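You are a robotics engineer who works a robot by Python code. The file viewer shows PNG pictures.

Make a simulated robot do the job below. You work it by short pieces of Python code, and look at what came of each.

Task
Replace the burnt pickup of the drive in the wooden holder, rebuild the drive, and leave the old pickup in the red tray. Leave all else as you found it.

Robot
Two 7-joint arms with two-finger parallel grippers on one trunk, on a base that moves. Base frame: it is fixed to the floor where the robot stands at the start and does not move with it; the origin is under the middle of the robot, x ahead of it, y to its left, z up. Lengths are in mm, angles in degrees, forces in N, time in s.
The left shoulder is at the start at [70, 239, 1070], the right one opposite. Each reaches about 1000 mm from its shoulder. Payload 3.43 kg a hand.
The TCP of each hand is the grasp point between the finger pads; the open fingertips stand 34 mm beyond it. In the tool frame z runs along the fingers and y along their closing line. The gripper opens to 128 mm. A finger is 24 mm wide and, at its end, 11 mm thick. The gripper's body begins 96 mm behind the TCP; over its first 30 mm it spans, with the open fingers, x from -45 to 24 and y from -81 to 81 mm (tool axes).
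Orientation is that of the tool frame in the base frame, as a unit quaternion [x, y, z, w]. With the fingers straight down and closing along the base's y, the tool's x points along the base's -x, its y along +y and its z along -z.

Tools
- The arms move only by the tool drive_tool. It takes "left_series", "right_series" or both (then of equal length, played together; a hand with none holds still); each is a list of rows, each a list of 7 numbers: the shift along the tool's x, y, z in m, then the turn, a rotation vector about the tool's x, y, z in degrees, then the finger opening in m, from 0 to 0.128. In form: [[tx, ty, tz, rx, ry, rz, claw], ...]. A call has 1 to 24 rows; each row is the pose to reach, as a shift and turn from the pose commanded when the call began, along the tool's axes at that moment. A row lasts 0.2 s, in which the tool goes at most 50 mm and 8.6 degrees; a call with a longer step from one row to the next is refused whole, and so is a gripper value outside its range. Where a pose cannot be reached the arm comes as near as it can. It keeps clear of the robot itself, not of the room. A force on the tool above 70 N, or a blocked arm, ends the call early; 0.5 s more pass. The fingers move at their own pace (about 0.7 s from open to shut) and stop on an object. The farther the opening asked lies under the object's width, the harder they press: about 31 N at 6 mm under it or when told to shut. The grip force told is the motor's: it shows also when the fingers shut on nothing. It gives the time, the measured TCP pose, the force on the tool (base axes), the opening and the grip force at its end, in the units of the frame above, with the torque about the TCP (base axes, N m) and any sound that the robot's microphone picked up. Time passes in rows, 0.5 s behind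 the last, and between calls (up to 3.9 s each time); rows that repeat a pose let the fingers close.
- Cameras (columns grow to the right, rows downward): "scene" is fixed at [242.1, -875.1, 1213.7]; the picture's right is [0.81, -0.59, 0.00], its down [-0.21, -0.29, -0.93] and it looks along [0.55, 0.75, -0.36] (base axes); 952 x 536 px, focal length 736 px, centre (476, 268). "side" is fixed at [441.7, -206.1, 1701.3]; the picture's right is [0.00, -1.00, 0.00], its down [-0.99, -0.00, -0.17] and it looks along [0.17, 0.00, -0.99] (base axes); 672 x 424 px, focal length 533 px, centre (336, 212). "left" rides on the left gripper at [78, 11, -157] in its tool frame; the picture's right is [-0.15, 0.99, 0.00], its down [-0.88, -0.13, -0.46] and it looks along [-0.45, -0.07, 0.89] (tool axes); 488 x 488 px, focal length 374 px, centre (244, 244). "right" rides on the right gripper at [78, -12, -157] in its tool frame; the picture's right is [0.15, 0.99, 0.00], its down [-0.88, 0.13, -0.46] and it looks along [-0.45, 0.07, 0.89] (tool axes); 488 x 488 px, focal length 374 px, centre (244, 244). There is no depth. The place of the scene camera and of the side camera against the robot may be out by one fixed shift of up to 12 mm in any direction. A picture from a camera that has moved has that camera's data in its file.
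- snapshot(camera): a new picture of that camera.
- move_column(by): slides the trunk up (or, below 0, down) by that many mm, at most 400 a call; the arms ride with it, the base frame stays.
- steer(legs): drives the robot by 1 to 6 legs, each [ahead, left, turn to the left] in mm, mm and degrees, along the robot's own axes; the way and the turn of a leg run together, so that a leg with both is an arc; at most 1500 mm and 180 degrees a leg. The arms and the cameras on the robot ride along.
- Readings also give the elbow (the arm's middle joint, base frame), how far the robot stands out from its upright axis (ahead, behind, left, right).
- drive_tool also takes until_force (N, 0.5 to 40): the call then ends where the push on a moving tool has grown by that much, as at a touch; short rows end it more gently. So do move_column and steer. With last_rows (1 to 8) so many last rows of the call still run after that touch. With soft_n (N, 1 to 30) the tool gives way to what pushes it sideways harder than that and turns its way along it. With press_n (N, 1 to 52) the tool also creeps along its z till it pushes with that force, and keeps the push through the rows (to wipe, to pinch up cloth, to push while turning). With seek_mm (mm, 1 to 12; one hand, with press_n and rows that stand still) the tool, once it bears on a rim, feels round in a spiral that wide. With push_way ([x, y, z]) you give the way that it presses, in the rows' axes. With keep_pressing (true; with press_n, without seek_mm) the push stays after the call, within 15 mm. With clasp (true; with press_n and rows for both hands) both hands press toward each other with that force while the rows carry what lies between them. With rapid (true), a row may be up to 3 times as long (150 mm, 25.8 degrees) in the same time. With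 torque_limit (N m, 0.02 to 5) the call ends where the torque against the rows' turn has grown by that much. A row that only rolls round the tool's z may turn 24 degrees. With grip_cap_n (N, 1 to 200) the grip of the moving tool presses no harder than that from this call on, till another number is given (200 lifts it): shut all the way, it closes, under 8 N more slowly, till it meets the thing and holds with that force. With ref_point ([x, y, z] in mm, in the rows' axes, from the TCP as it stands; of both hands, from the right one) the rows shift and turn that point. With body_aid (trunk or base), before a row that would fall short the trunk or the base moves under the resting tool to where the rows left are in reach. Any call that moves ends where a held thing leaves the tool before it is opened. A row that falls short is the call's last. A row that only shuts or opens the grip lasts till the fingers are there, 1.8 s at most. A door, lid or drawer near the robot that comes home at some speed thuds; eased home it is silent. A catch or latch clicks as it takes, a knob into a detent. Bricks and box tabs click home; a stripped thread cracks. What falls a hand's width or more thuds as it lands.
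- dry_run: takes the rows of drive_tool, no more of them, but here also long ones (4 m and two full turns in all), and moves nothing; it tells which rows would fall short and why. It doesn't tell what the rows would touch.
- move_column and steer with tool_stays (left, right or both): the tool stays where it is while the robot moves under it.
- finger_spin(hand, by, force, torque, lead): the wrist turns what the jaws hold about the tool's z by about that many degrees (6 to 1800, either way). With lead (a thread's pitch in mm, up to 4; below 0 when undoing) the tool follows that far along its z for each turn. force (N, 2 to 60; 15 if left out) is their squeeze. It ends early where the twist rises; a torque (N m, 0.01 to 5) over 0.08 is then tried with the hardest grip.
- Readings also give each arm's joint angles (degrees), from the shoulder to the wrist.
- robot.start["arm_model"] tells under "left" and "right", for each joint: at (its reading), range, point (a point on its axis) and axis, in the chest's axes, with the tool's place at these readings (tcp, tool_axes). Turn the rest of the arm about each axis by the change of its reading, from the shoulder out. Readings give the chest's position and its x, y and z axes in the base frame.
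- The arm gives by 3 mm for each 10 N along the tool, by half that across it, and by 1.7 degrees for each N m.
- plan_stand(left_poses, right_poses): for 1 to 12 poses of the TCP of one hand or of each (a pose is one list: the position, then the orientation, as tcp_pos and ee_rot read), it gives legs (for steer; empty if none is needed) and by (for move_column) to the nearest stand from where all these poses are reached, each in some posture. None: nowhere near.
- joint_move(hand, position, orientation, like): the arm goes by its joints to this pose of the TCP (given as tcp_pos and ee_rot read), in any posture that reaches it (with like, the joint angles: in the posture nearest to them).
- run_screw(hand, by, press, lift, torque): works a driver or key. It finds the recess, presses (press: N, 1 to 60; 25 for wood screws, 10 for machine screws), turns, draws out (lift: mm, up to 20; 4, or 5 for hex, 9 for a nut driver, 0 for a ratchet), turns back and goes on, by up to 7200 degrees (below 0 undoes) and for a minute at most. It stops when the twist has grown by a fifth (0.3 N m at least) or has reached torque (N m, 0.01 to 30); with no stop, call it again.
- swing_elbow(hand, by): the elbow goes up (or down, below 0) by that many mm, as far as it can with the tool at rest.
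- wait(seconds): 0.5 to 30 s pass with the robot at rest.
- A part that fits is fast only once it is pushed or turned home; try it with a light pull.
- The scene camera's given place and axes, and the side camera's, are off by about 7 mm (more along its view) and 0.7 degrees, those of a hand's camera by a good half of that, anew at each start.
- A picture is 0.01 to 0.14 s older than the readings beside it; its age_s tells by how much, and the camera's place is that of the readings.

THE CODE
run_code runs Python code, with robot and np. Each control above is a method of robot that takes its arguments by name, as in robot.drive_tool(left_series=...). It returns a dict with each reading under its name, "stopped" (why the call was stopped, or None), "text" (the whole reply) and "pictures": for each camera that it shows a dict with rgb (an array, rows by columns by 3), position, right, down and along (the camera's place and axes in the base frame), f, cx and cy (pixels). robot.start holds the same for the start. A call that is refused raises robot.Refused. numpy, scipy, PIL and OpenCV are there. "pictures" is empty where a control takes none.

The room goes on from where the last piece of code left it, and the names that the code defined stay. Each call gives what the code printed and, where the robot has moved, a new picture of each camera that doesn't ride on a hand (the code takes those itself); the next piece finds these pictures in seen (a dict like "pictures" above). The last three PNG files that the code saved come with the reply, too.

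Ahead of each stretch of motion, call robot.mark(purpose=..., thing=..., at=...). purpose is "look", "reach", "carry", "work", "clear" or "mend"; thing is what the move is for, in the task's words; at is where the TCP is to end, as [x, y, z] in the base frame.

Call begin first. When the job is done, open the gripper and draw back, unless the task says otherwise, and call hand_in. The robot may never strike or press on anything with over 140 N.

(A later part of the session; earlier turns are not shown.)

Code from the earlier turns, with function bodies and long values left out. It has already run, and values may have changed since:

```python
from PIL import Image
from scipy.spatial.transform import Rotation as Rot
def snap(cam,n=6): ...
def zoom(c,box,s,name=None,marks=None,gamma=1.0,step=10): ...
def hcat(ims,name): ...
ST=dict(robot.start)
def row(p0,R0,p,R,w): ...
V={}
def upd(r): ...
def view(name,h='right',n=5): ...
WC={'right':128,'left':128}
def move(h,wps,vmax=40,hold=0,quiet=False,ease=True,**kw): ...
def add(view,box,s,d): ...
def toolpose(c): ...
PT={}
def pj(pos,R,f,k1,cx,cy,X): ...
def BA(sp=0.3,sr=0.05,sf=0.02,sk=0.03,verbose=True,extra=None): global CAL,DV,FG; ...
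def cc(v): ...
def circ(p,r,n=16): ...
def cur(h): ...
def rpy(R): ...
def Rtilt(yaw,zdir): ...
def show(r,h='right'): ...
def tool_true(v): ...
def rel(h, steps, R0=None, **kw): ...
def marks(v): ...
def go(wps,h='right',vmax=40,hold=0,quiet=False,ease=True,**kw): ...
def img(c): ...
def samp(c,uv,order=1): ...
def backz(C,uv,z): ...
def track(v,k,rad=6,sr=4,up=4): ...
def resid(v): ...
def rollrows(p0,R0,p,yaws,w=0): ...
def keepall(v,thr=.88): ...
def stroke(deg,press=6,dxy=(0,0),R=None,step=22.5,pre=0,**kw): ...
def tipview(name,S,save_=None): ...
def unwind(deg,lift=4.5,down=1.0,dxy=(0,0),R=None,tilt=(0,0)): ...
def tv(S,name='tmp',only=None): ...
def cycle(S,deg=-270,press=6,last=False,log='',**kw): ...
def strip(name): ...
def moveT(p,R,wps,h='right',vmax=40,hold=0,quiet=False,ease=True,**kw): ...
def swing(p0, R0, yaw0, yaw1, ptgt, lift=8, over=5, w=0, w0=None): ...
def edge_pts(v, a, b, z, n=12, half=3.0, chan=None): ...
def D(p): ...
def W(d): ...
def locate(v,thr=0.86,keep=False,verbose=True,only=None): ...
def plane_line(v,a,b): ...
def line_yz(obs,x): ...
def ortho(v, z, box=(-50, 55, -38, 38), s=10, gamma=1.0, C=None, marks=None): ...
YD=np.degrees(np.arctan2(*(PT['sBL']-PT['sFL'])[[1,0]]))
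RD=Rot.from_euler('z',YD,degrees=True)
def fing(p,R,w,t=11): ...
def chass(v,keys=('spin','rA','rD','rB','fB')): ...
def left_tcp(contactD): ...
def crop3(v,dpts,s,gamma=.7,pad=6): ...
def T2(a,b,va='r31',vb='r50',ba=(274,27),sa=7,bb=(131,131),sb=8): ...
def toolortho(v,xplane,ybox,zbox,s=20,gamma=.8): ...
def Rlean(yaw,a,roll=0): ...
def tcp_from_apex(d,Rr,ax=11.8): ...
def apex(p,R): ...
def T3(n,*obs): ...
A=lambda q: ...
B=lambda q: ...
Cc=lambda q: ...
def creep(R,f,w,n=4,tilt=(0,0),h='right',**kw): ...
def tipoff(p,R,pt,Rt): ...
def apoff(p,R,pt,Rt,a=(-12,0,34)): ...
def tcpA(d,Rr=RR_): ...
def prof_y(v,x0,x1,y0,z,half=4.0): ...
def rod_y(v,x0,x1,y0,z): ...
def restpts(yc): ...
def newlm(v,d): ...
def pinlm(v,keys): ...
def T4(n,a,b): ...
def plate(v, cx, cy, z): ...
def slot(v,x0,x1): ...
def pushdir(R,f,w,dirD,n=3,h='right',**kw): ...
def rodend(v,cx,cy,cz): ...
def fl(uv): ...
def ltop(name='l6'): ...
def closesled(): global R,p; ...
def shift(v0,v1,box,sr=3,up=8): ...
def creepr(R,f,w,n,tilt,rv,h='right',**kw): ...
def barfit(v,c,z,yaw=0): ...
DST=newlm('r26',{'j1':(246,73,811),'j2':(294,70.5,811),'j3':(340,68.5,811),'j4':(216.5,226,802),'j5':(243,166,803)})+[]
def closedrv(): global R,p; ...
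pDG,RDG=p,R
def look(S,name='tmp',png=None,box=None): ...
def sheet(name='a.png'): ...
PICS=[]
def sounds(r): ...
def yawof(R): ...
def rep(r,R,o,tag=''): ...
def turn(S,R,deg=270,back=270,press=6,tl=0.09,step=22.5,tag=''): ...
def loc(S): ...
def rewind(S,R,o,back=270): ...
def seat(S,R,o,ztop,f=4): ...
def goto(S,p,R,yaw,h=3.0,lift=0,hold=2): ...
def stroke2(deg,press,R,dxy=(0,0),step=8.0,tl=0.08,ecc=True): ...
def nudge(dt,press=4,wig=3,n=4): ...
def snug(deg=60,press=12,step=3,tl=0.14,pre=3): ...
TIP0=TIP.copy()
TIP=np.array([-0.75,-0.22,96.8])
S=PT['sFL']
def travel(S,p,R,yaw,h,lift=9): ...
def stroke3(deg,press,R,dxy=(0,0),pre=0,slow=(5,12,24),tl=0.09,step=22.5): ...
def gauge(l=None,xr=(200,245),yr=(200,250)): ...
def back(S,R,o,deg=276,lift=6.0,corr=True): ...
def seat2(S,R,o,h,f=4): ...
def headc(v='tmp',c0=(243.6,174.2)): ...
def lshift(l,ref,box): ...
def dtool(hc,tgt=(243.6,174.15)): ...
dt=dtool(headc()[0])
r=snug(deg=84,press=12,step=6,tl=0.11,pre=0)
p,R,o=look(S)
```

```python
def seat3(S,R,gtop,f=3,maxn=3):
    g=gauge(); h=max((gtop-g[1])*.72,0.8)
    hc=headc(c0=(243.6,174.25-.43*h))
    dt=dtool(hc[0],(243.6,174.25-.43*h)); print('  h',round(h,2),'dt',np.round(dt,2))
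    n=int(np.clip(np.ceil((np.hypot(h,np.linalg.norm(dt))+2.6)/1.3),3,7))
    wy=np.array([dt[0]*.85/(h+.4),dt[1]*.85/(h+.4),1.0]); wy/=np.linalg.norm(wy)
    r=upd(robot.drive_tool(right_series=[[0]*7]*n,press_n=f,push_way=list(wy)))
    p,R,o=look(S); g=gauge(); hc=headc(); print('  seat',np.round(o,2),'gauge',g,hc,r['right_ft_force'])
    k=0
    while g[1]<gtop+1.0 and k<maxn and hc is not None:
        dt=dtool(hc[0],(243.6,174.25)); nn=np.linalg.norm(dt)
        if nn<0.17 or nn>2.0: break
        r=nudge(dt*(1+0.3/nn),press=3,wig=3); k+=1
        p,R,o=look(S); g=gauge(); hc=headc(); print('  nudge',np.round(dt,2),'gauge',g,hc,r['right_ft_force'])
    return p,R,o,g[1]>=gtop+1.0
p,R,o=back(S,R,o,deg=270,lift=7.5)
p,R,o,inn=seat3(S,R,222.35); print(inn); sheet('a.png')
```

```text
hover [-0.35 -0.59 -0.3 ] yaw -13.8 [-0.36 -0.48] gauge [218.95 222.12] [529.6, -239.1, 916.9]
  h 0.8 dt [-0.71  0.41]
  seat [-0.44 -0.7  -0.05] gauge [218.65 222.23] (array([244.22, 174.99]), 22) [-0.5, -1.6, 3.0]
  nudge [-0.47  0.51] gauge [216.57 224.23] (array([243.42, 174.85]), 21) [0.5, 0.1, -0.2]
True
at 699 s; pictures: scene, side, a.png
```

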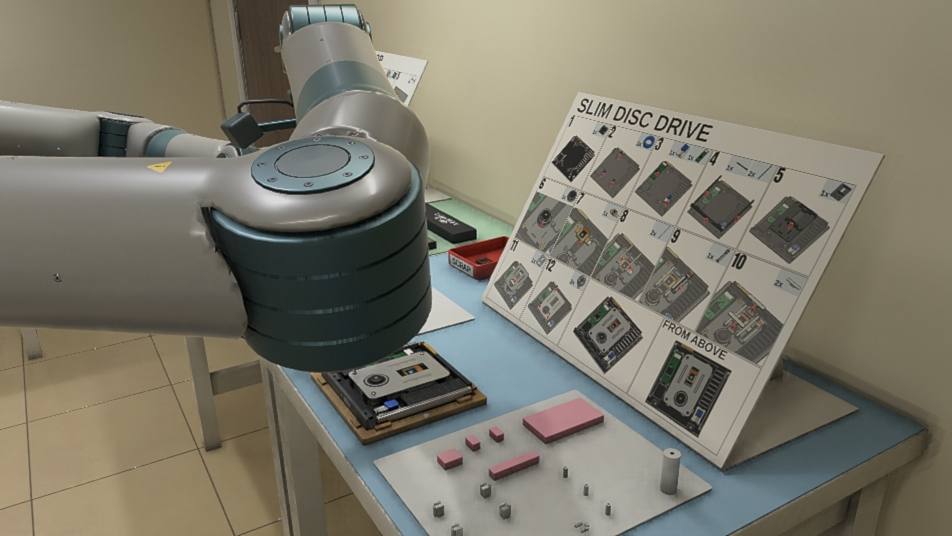

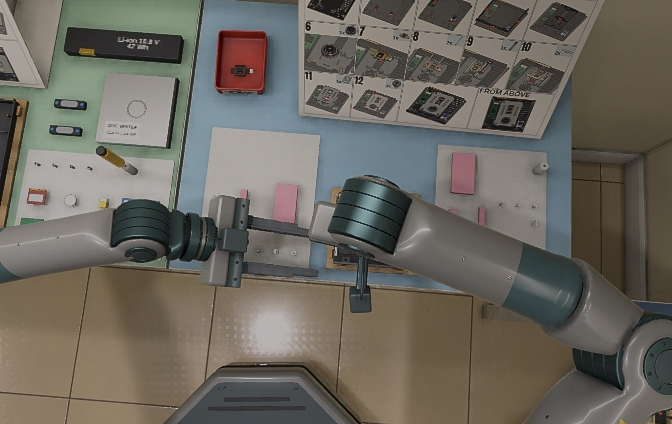

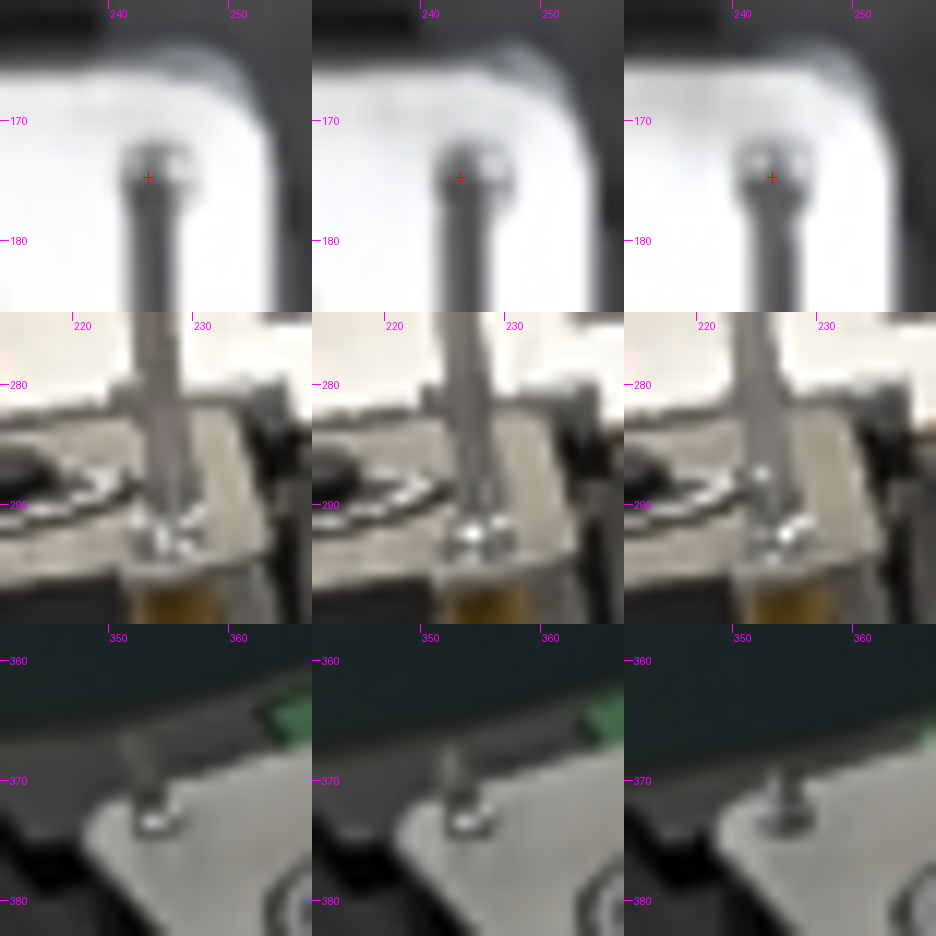

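```python
r=snug(deg=176,press=12,step=8,tl=0.125,pre=2)
p,R,o=look(S); rep(r,R,o,'FLs'); print(r['right_tcp_pos'],gauge(),headc()); sheet('a.png')
```

```text
FLs t 705.0 off [-0.23 -0.16 -2.19] yaw -163.4 tilt [ 0.19 -0.02] F [-1.1, 0.3, 1.3] T [0.03, 0.0, -0.01] stopped in row 22 (right hand): the torque grew by the amount asked; the commanded pose is now the measured one ['stopped in row 22 (right hand): the torque grew by the amount asked; the commanded pose is now the measured one']
[533.9, -238.4, 915.9] [218.2  224.02] (array([243.8 , 175.15]), 16)
at 705 s; pictures: scene, side, a.png
```

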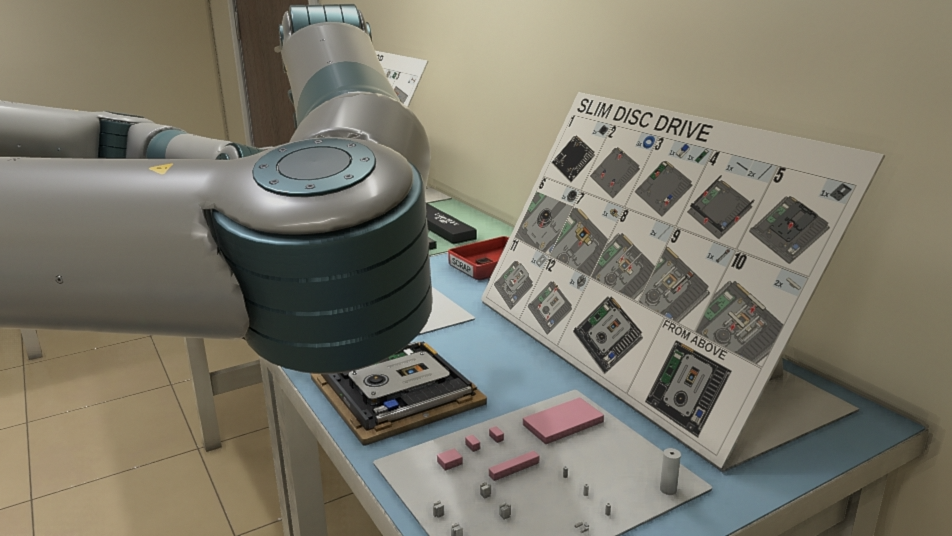

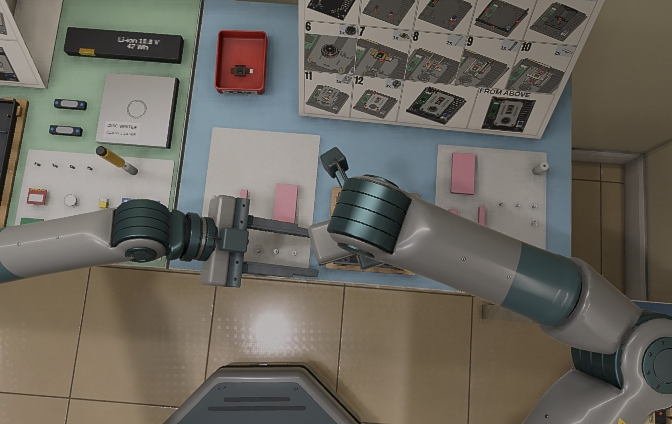

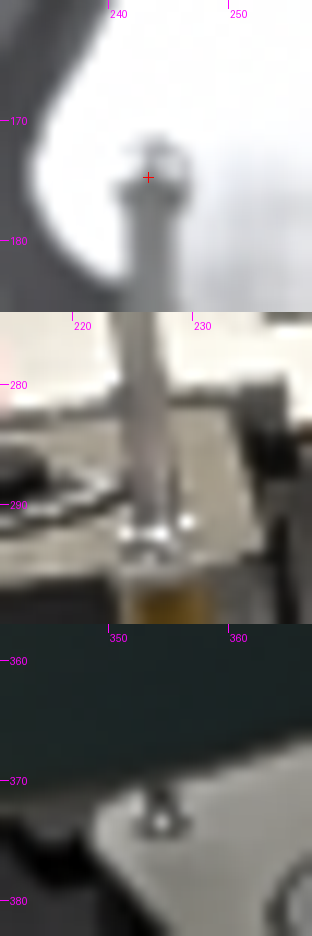

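```python
S=PT['sFR']; LB=(213,264,239,290)
robot.mark(purpose='work',thing='front right cover screw',at=list(np.round(S+[0,0,98],1)))
p[2]+=0.7   # landmark height read low in this view
rows=travel(S,p,R,YD,1.56+3.0,lift=13)
print(robot.dry_run(right_series=rows)['text'])
r=upd(robot.drive_tool(right_series=rows,rapid=True))
PICS.clear(); p,R,o=look(S); rep(r,R,o,'hover'); sheet('a.png')
l=snap('left',10); zoom(l['f32'][::-1,::-1],(190,190,270,300),8,'b.png')
print(gauge(l),headc(c0=(243.6,173)))
```

```text
every row is in reach
hover t 708.2 off [ 1.26 -0.52  4.43] yaw -5.1 tilt [-0.13 -0.39] F [0.5, -0.1, 0.4] T [0.03, -0.03, -0.01] None []
[215.2 217.8] (array([244.23, 171.74]), 20)
at 708 s; pictures: scene, side, a.png, b.png
```

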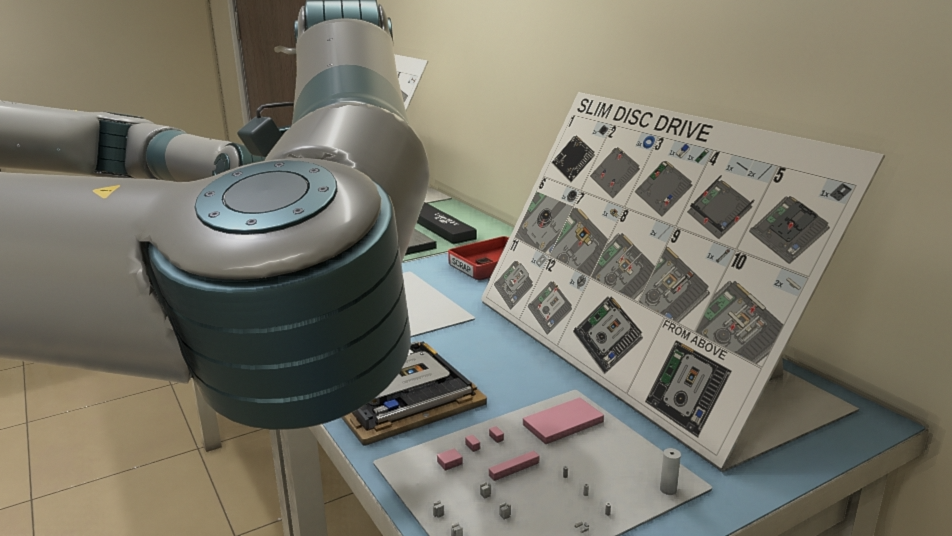

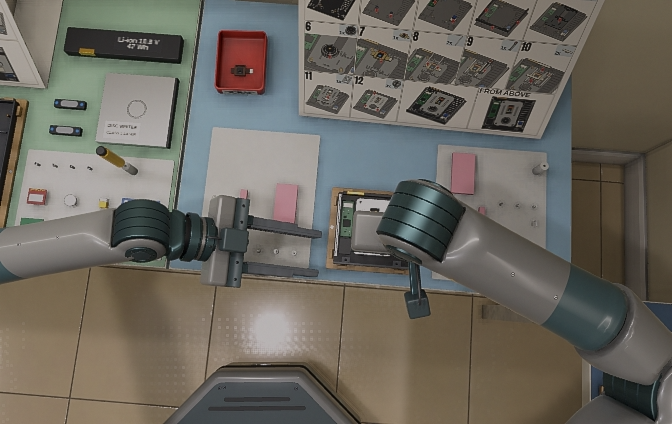

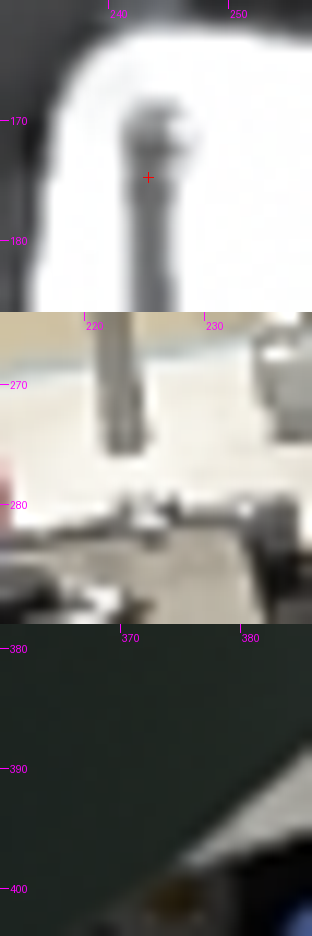

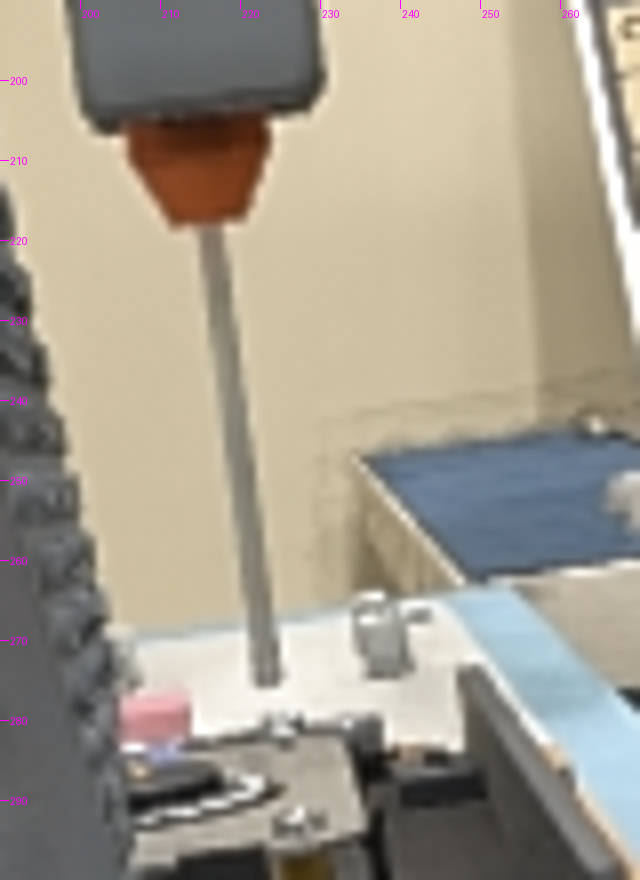

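```python
GS=0.855
def seat3(S,R,gtop,f=3,maxn=3,tol=0.17):
    g=gauge(); h=max((gtop-g[1])*GS,0.8)
    hc=headc(c0=(243.6,174.25-.43*h))
    if hc is None:
        p,R,o=loc(S); dt=R.inv().apply(RD.apply([-o[0],-o[1],0]))[:2]
    else: dt=dtool(hc[0],(243.6,174.25-.43*h))
    print('  h',round(h,2),'dt',np.round(dt,2))
    n=int(np.clip(np.ceil((np.hypot(h,np.linalg.norm(dt))+2.6)/1.3),3,7))
    wy=np.array([dt[0]*.95/(h+.4),dt[1]*.95/(h+.4),1.0]); wy/=np.linalg.norm(wy)
    r=upd(robot.drive_tool(right_series=[[0]*7]*n,press_n=f,push_way=list(wy)))
    p,R,o=look(S); g=gauge(); hc=headc(); print('  seat',np.round(o,2),'gauge',g,hc,r['right_ft_force'])
    k=0
    while g[1]<gtop+0.9 and k<maxn and hc is not None:
        dt=dtool(hc[0],(243.6,174.25)); nn=np.linalg.norm(dt)
        if nn<tol or nn>2.0: break
        r=nudge(dt*(1+0.3/nn),press=3,wig=3); k+=1
        p,R,o=look(S); g=gauge(); hc=headc(); print('  nudge',np.round(dt,2),'gauge',g,hc,r['right_ft_force'])
    return p,R,o,g[1]>=gtop+0.9
robot.mark(purpose='work',thing='front right cover screw',at=list(np.round(S+[0,0,96.5],1)))
p,R,o,inn=seat3(S,R,221.4,maxn=1,tol=0.45); print(inn)
hc=headc()
if hc is not None and np.linalg.norm(dtool(hc[0],(243.6,174.4)))<0.8:
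    r=stroke3(270,5,R,slow=(8,22),tl=0.08)
    p,R,o=look(S); rep(r,R,o,'FR1'); print(r['right_joint angles'],gauge(),headc())
sheet('a.png')
```

```text
h 3.09 dt [0.91 0.31]
  seat [ 0.35 -0.16 -0.02] gauge [216.81 222.36] (array([243.43, 174.56]), 25) [0.2, -0.5, -0.7]
True
FR1 t 713.4 off [ 0.14  0.22 -0.53] yaw -275.0 tilt [-0.1  -0.18] F [-1.4, -0.2, 4.9] T [0.01, 0.04, 0.01] None []
[85.4, 53.7, -72.6, 117.1, -86.4, 103.3, 158.3] [216.88 223.11] (array([243.64, 175.41]), 25)
at 713 s; pictures: scene, side, a.png
```

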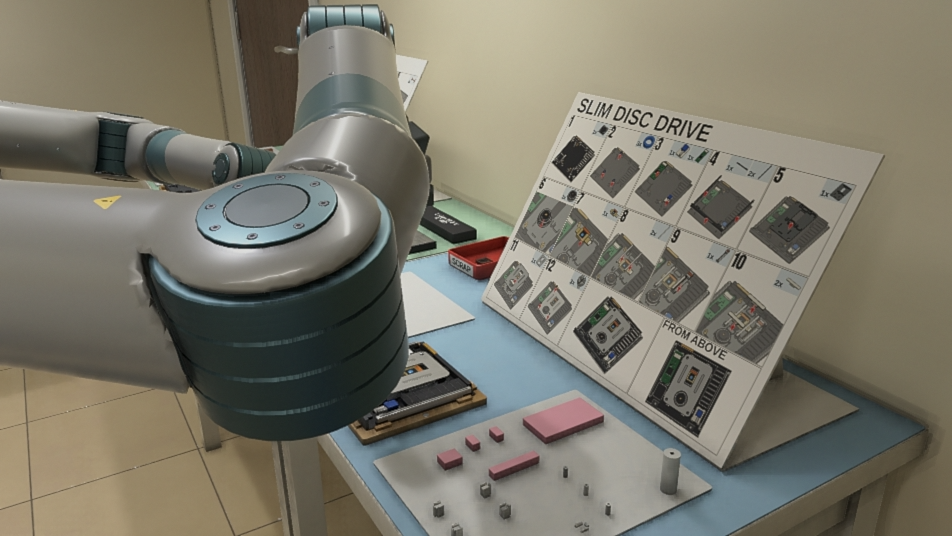

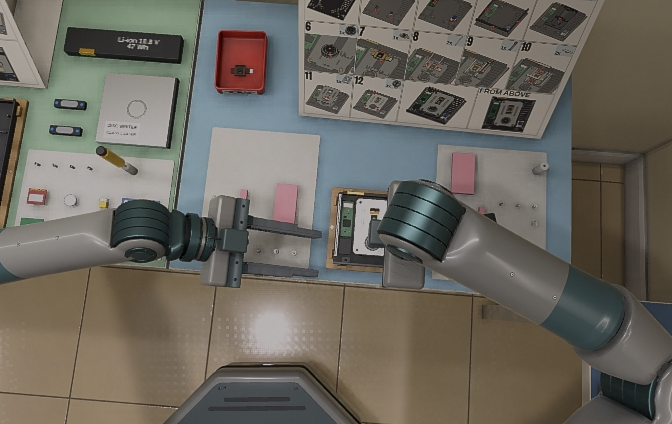

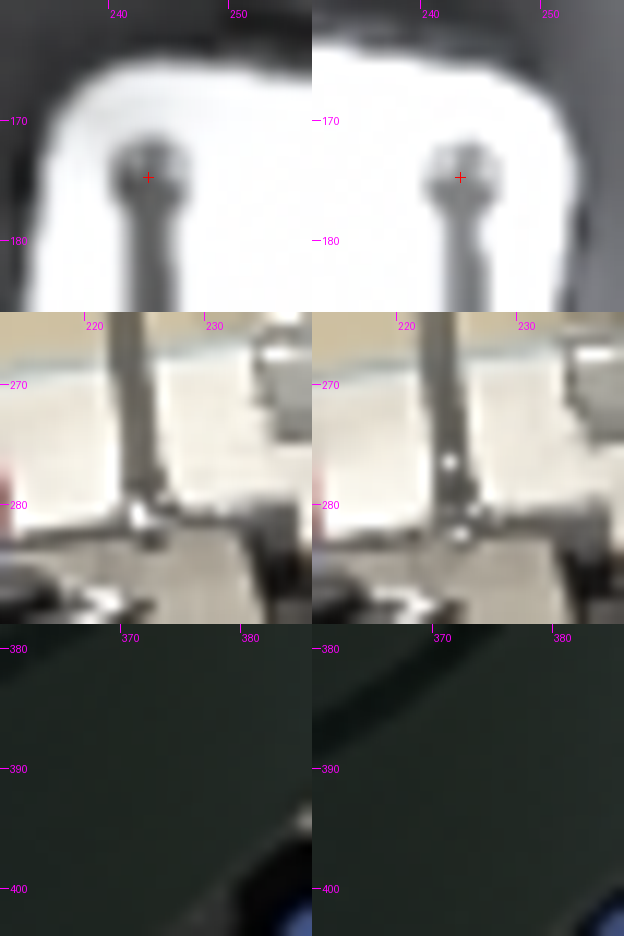

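```python
def cycle(tag,gtop,press=5):
    global p,R,o
    F=max(ST['right_ft_force'][2],0)
    p,R,o=back(S,R,o,deg=270,lift=4.2+0.5*F)
    p,R,o,inn=seat3(S,R,gtop,maxn=1,tol=0.45)
    hc=headc()
    if hc is None or np.linalg.norm(dtool(hc[0],(243.6,174.5)))>0.85: print('off centre'); return False
    r=stroke3(270,press,R,slow=(8,22),tl=0.08)
    p,R,o=look(S); rep(r,R,o,tag); print('  in at start',inn,gauge(),headc())
    return r['stopped'] is None and not sounds(r)
ok=cycle('FR2',221.45) and cycle('FR3',221.8)
sheet('a.png')
```

```text
hover [0.52 0.31 4.08] yaw -5.1 [-0.27 -0.13] gauge [216.01 218.01] [528.1, -287.8, 919.8]
  h 3.27 dt [ 0.1  -0.64]
  seat [ 0.27 -0.21 -0.28] gauge [216.79 222.87] (array([243.54, 174.61]), 25) [-0.6, -0.1, 1.5]
FR2 t 721.9 off [ 0.11  0.21 -0.71] yaw -275.1 tilt [-0.06 -0.07] F [0.1, 0.4, 3.8] T [0.04, 0.06, -0.01] None []
  in at start True [216.9  223.38] (array([243.73, 175.11]), 25)
  hover [0.02 0.82 3.25] yaw -5.3 [-0.3  -0.29] gauge [216.9  218.42] [527.7, -288.0, 920.4]
  h 2.9 dt [-0.63 -0.77]
  seat [ 0.31 -0.22 -0.61] gauge [217.06 223.53] (array([243.44, 174.71]), 25) [0.2, -0.2, 2.6]
FR3 t 730.2 off [ 0.11  0.17 -0.97] yaw -275.2 tilt [-0.11 -0.03] F [-0.9, 1.0, 4.9] T [-0.05, 0.07, 0.02] None []
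  in at start True [216.92 223.71] (array([243.63, 175.2 ]), 24)
at 730 s; pictures: scene, side, a.png
```

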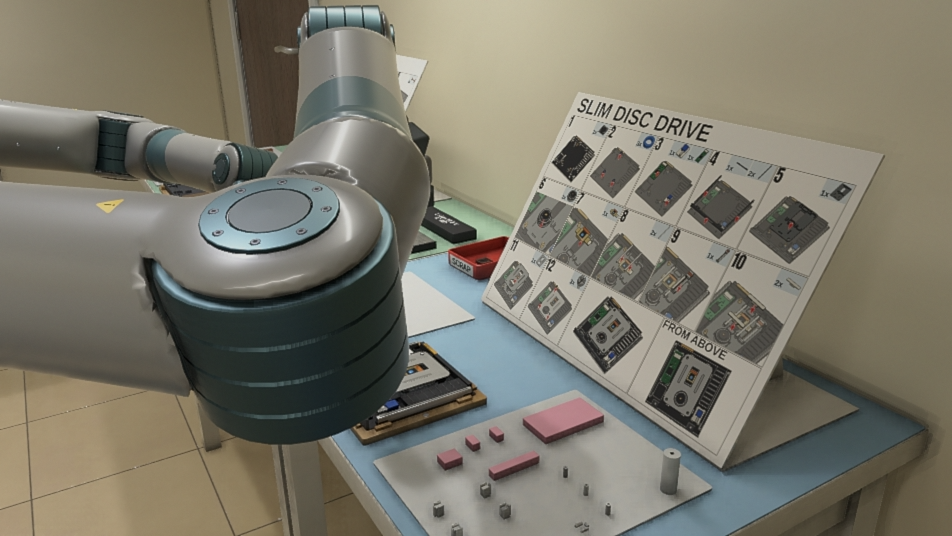

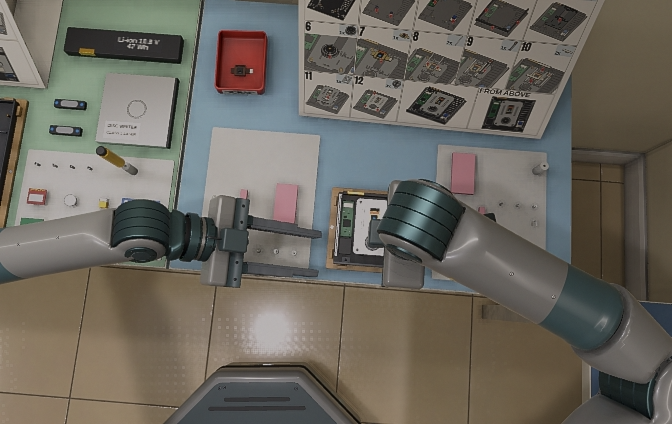

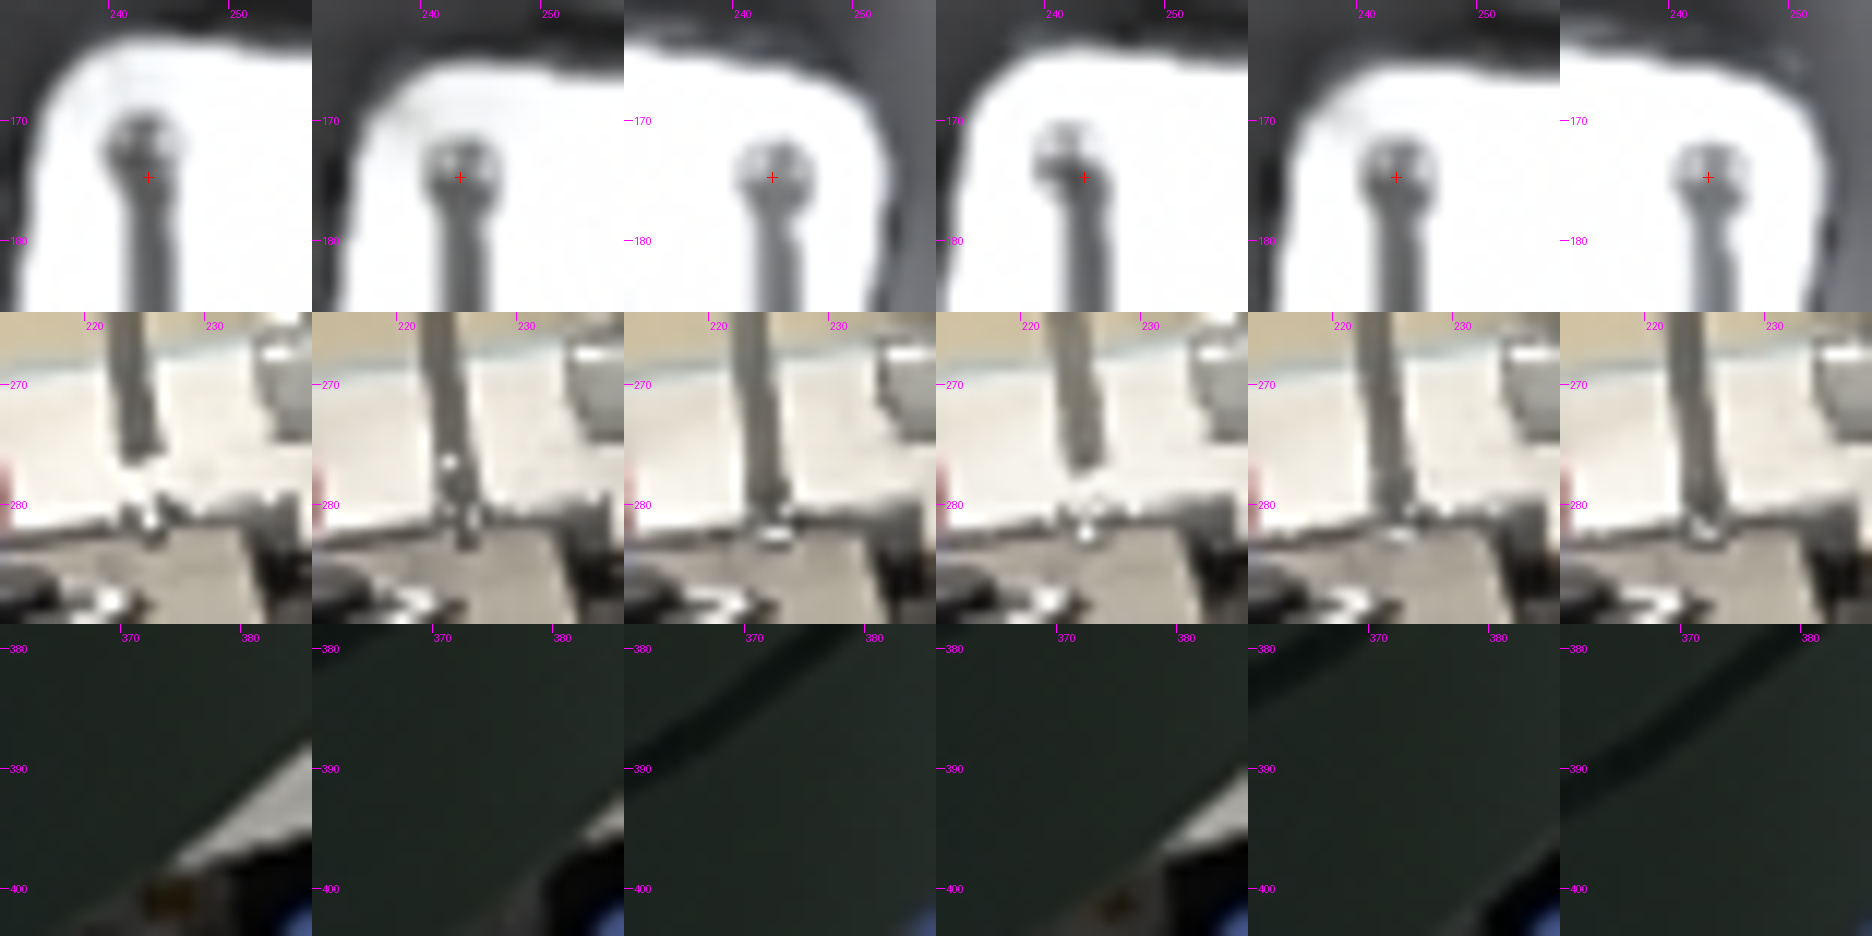

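```python
ok=cycle('FR4',222.1,press=6) and cycle('FR5',222.45,press=8)
sheet('a.png')
```

```text
hover [ 0.92 -1.15  3.9 ] yaw -5.3 [-0.08 -0.19] gauge [214.95 217.89] [529.3, -289.9, 921.1]
  h 3.6 dt [0.5  0.95]
  seat [ 0.8  -0.21  0.55] gauge [215.39 222.08] (array([243.44, 173.52]), 25) [0.5, -1.1, 2.4]
  nudge [ 0.51 -0.19] gauge [217.04 223.86] (array([243.28, 175.06]), 24) [0.1, -0.9, 2.6]
FR4 t 740.0 off [ 0.03  0.14 -1.74] yaw -274.9 tilt [-0.18  0.12] F [0.1, 0.3, 5.6] T [0.01, -0.03, 0.01] None []
  in at start True [217.55 223.91] (array([243.38, 175.2 ]), 25)
  hover [-0.77 -0.42  3.5 ] yaw -5.2 [-0.01 -0.31] gauge [217.88 218.36] [526.2, -289.4, 919.7]
  h 3.5 dt [-1.28  0.24]
  seat [ 0.21 -0.09 -0.98] gauge [216.36 223.92] (array([243.42, 174.54]), 23) [-0.4, 0.3, 0.6]
FR5 t 748.5 off [ 0.07  0.2  -1.82] yaw -274.9 tilt [ 0.03 -0.05] F [-1.0, -1.1, 5.3] T [0.05, 0.06, 0.0] None []
  in at start True [216.72 224.46] (array([243.46, 174.98]), 21)
at 749 s; pictures: scene, side
```

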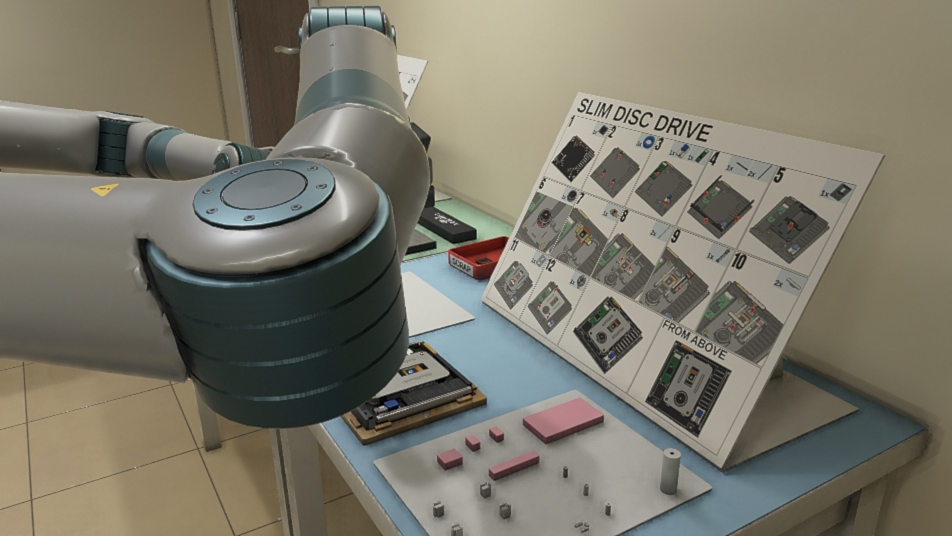

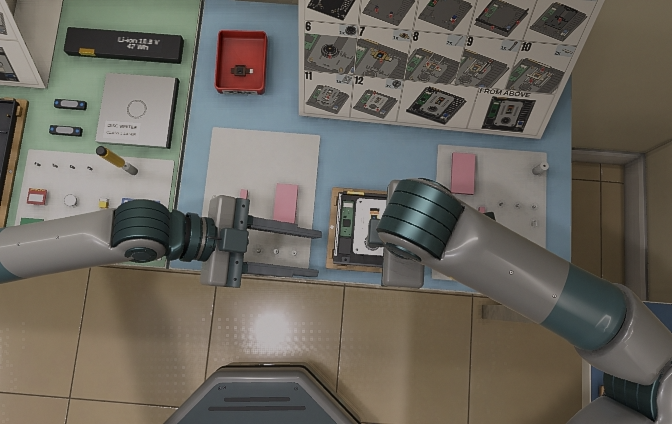

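```python
p,R,o=back(S,R,o,deg=270,lift=7.6)
p,R,o,inn=seat3(S,R,222.7,maxn=3,tol=0.17)
if inn:
    r=snug(deg=187,press=12,step=8.5,tl=0.125,pre=2)
    p,R,o=look(S); rep(r,R,o,'FRs'); print(r['right_tcp_pos'],gauge(),headc())
sheet('a.png')
```

```text
hover [0.83 0.58 3.31] yaw -5.3 [-0.15 -0.35] gauge [215.13 218.99] [528.7, -287.1, 920.1]
  h 3.18 dt [ 0.61 -0.93]
  seat [ 0.46 -1.06 -0.07] gauge [216.56 222.89] (array([244.62, 174.22]), 25) [1.2, -0.7, 4.8]
  nudge [0.13 0.7 ] gauge [216.29 224.68] (array([243.42, 174.66]), 22) [-0.5, -0.7, 1.7]
FRs t 760.8 off [-0.24  0.1  -2.42] yaw -156.0 tilt [ 0.11 -0.24] F [-0.5, 0.3, 0.8] T [-0.02, 0.0, 0.0] stopped in row 21 (right hand): the torque grew by the amount asked; the commanded pose is now the measured one ['stopped in row 21 (right hand): the torque grew by the amount asked; the commanded pose is now the measured one']
[529.3, -286.8, 915.6] [217.75 224.01] (array([243.76, 174.91]), 21)
at 761 s; pictures: scene, side, a.png
```

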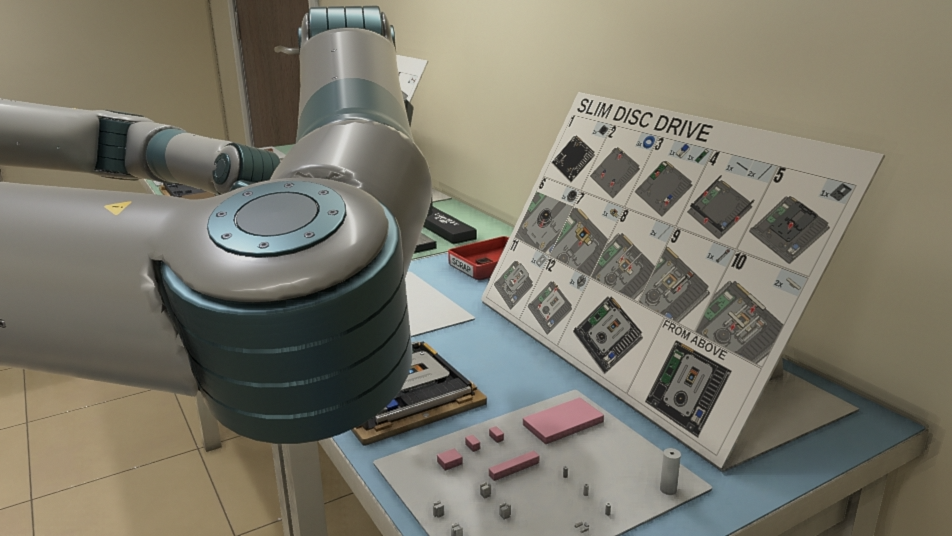

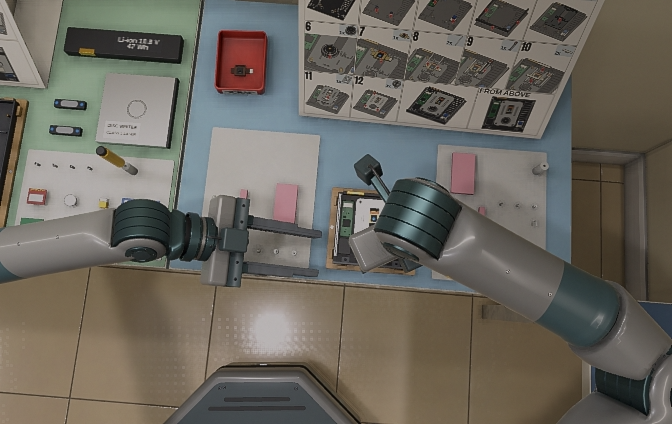

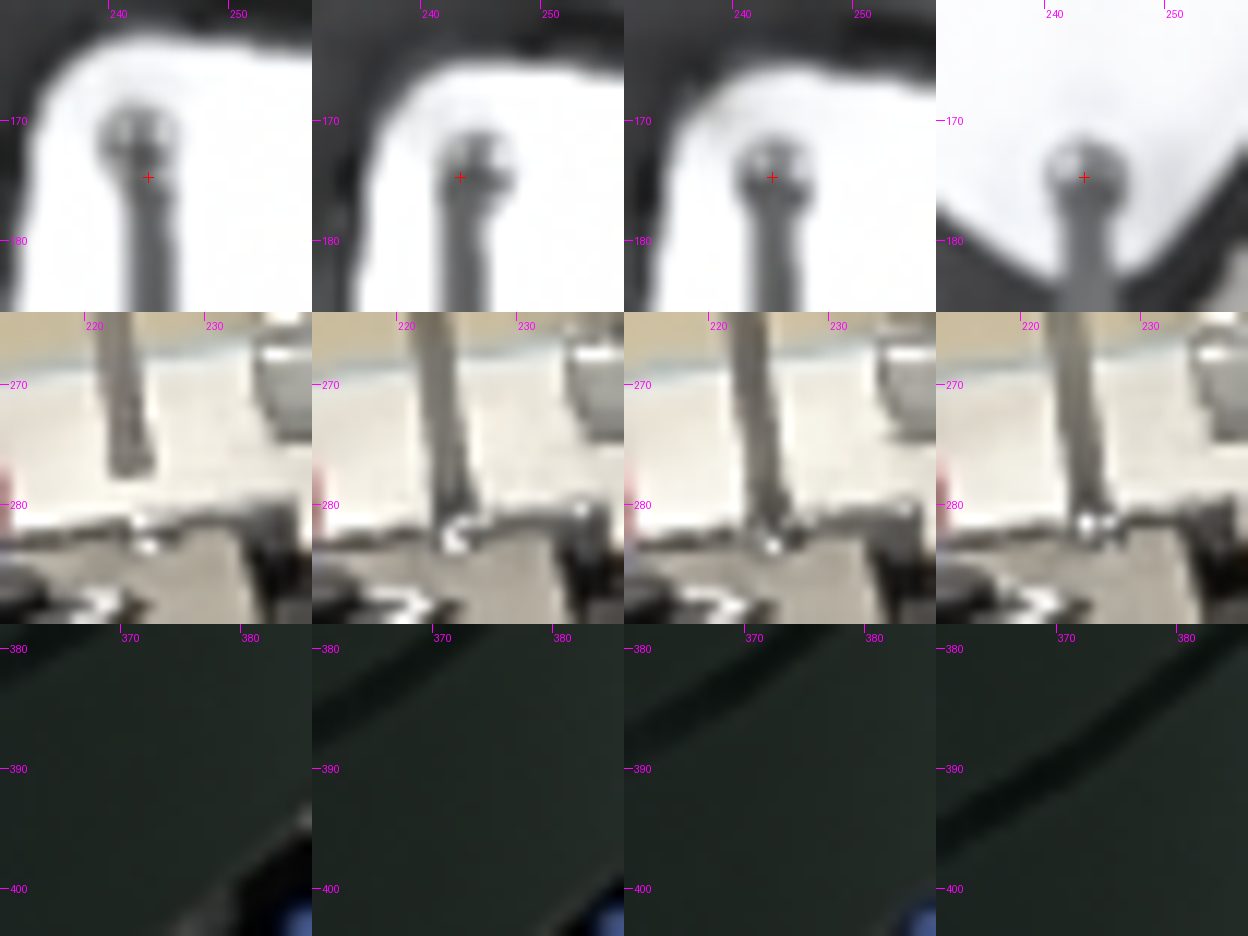

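```python
p,R,o=loc(S); p=p.copy(); p[2]=915.2
tgt=pDG+[0,0,44.5]
y0=yawof(R); y1=rpy(RDG)[2]
dR=(RDG*R.inv()).as_rotvec()
rows=[row(p,R,p+[0,0,5],R,0),row(p,R,p+[0,0,16],R,0)]
a=p+[0,0,16]; b=tgt+[0,0,10]; n=17
for i in range(n):
    t=(i+1)/n; u=t*t*(3-2*t); uz=min(1,t*2.5); uz=uz*(2-uz)
    q=a+(b-a)*u; q[2]=a[2]+(b[2]-a[2])*uz
    rows.append(row(p,R,q,Rot.from_rotvec(dR*t)*R,0))
rows+=[row(p,R,b+(tgt-b)*t,RDG,0) for t in(.55,.9,1)]
pl,Rl=cur('left'); N=len(rows)
lrows=[]
for i in range(N):
    t=min(1,(i+1)/12); u=t*t*(3-2*t)
    lrows.append(row(pl,Rl,pl+np.array([-30,70,70])*u,Rl,50+40*u))
print(pDG,tgt,N)
print(robot.dry_run(right_series=rows,left_series=lrows)['text'])
robot.mark(purpose='carry',thing='screwdriver',at=list(np.round(pDG,1)))
r=upd(robot.drive_tool(right_series=rows,left_series=lrows)); WC['left']=90
show(r,'right'); print(sounds(r),r['stopped'])
view('ret1',n=12); SL=DST+['p1','p2','p3','mD']
p,R=locate('ret1',only=SL,thr=.8); print(p+R.apply(TIP),p+R.apply(TIP0))
ims=[zoom(V[k],(224,152,264,196),12,step=4) for k in ['ret1','r23','r24','r25']]
o_=Image.new('RGB',(480*4,528)); [o_.paste(i,(480*j,0)) for j,i in enumerate(ims)]; o_.save('a.png')
s=snap('scene',12); zoom(s,(650,415,695,475),12,'b.png',step=4)
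```

```text
[ 667.27 -547.71  897.85] [ 667.27 -547.71  942.35] 22
every row is in reach
t 765.4 pos [ 668.01 -546.79  942.38] rpy [  0.22  -0.76 -15.19] F [0.3, -0.3, -0.8] T [-0.02, 0.01, 0.0] w 15.3 gf 31.0 stopped None
    ["left joints allow a turn about the tool's z of: [150.0, -240.0]", "right joints allow a turn about the tool's z of: [320.0, -10.0]"]
[] None
ret1 n 7 med 0.21 dv [ 0.17  0.26  0.14  0.01 -0.01  0.01] TCP [ 668.22 -546.5   942.54] D [ 120.79 -270.32  942.54] rpy [  0.23  -0.77 -15.18] out []
[ 670.24 -546.87  845.76] [ 669.99 -546.52  845.76]
at 765 s; pictures: scene, side, a.png, b.png
```

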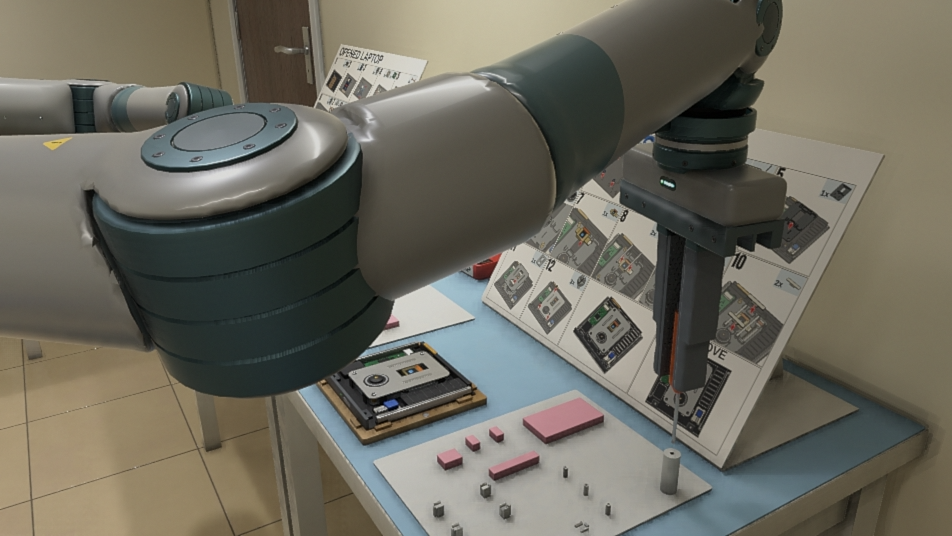

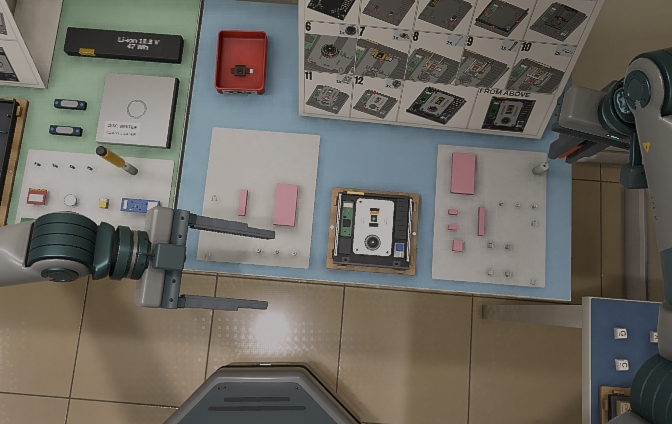

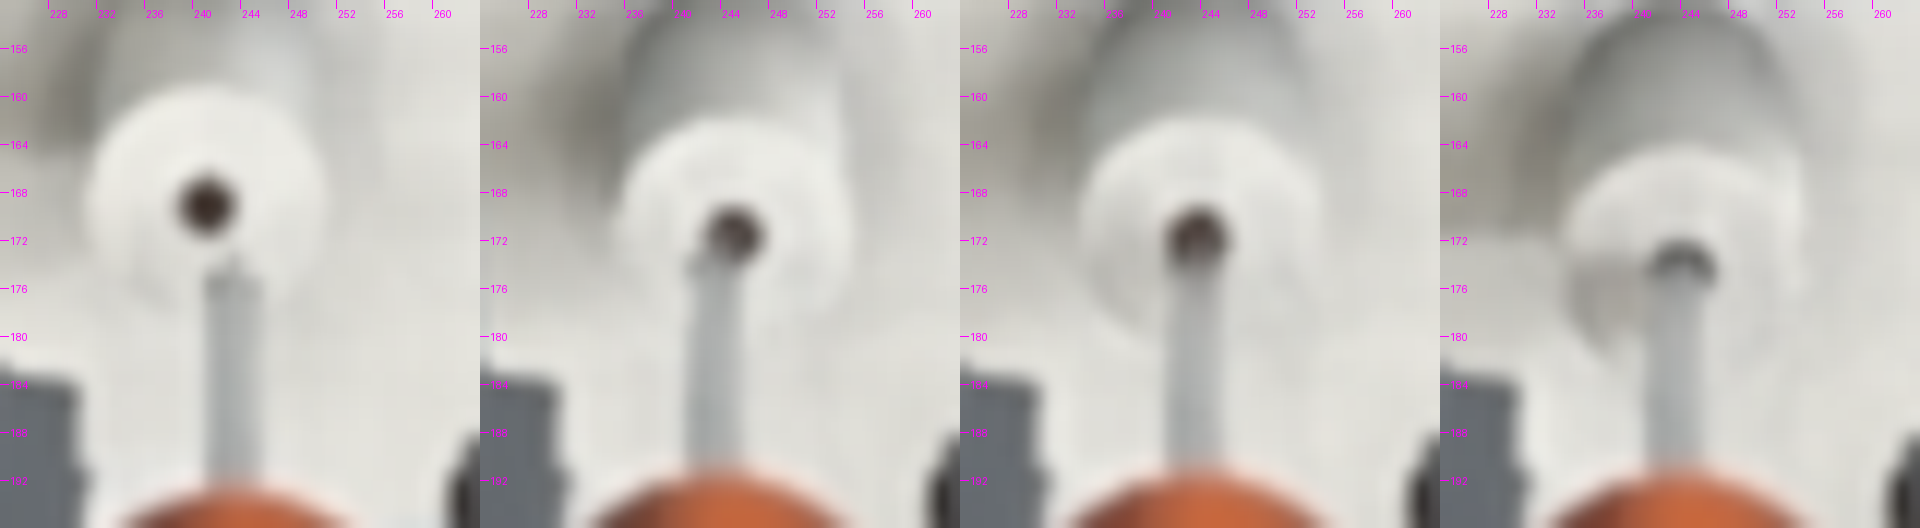

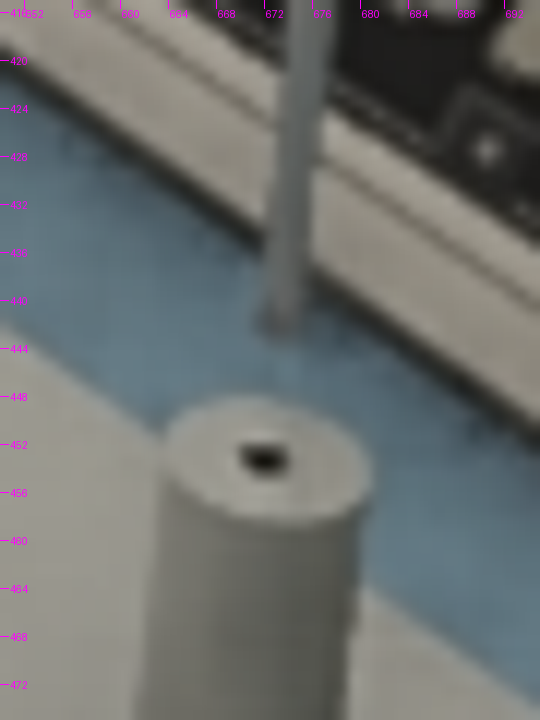

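```python
TIPS=np.array([-0.6,-0.12,96.8]); H=np.array([667.85,-548.05,839.3])
pt=H+[0,0,3.2]-RDG.apply(TIPS)
rows=[row(p,R,p+(pt-p)*np.array([1,1,.5]),RDG,0),row(p,R,pt,RDG,0)]
r=upd(robot.drive_tool(right_series=rows))
def holec(v):
    g=V[v]['f32'].mean(2); Y,X=np.mgrid[164:178,236:252]; w=np.clip(150-g[Y,X],0,None)
    return np.round([(w*(X+.5)).sum()/w.sum(),(w*(Y+.5)).sum()/w.sum()],2)
def standlook(v):
    view(v,n=12); p,R=locate(v,only=SL,thr=.8); print('tip-hole',np.round(p+R.apply(TIPS)-H,2),holec(v))
    s=snap('scene',12); hcat([zoom(V[v],(228,158,260,190),16,step=2),zoom(s,(656,434,688,466),16,step=2)],'a.png') if False else None
    a=zoom(V[v],(228,158,260,190),16,step=2); b=zoom(s,(656,434,688,466),16,step=2)
    o_=Image.new('RGB',(1024,512)); o_.paste(a,(0,0)); o_.paste(b,(512,0)); o_.save('a.png'); return p,R
p,R=standlook('ret2')
```

```text
ret2 n 8 med 0.11 dv [ 0.34  0.58 -1.33  0.03 -0.    0.08] TCP [ 666.76 -548.5   938.79] D [ 119.5  -272.44  938.79] rpy [  0.43  -0.24 -15.05] out []
tip-hole [ 0.05 -0.13  2.69] [244.03 173.37]
at 766 s; pictures: scene, side, a.png
```

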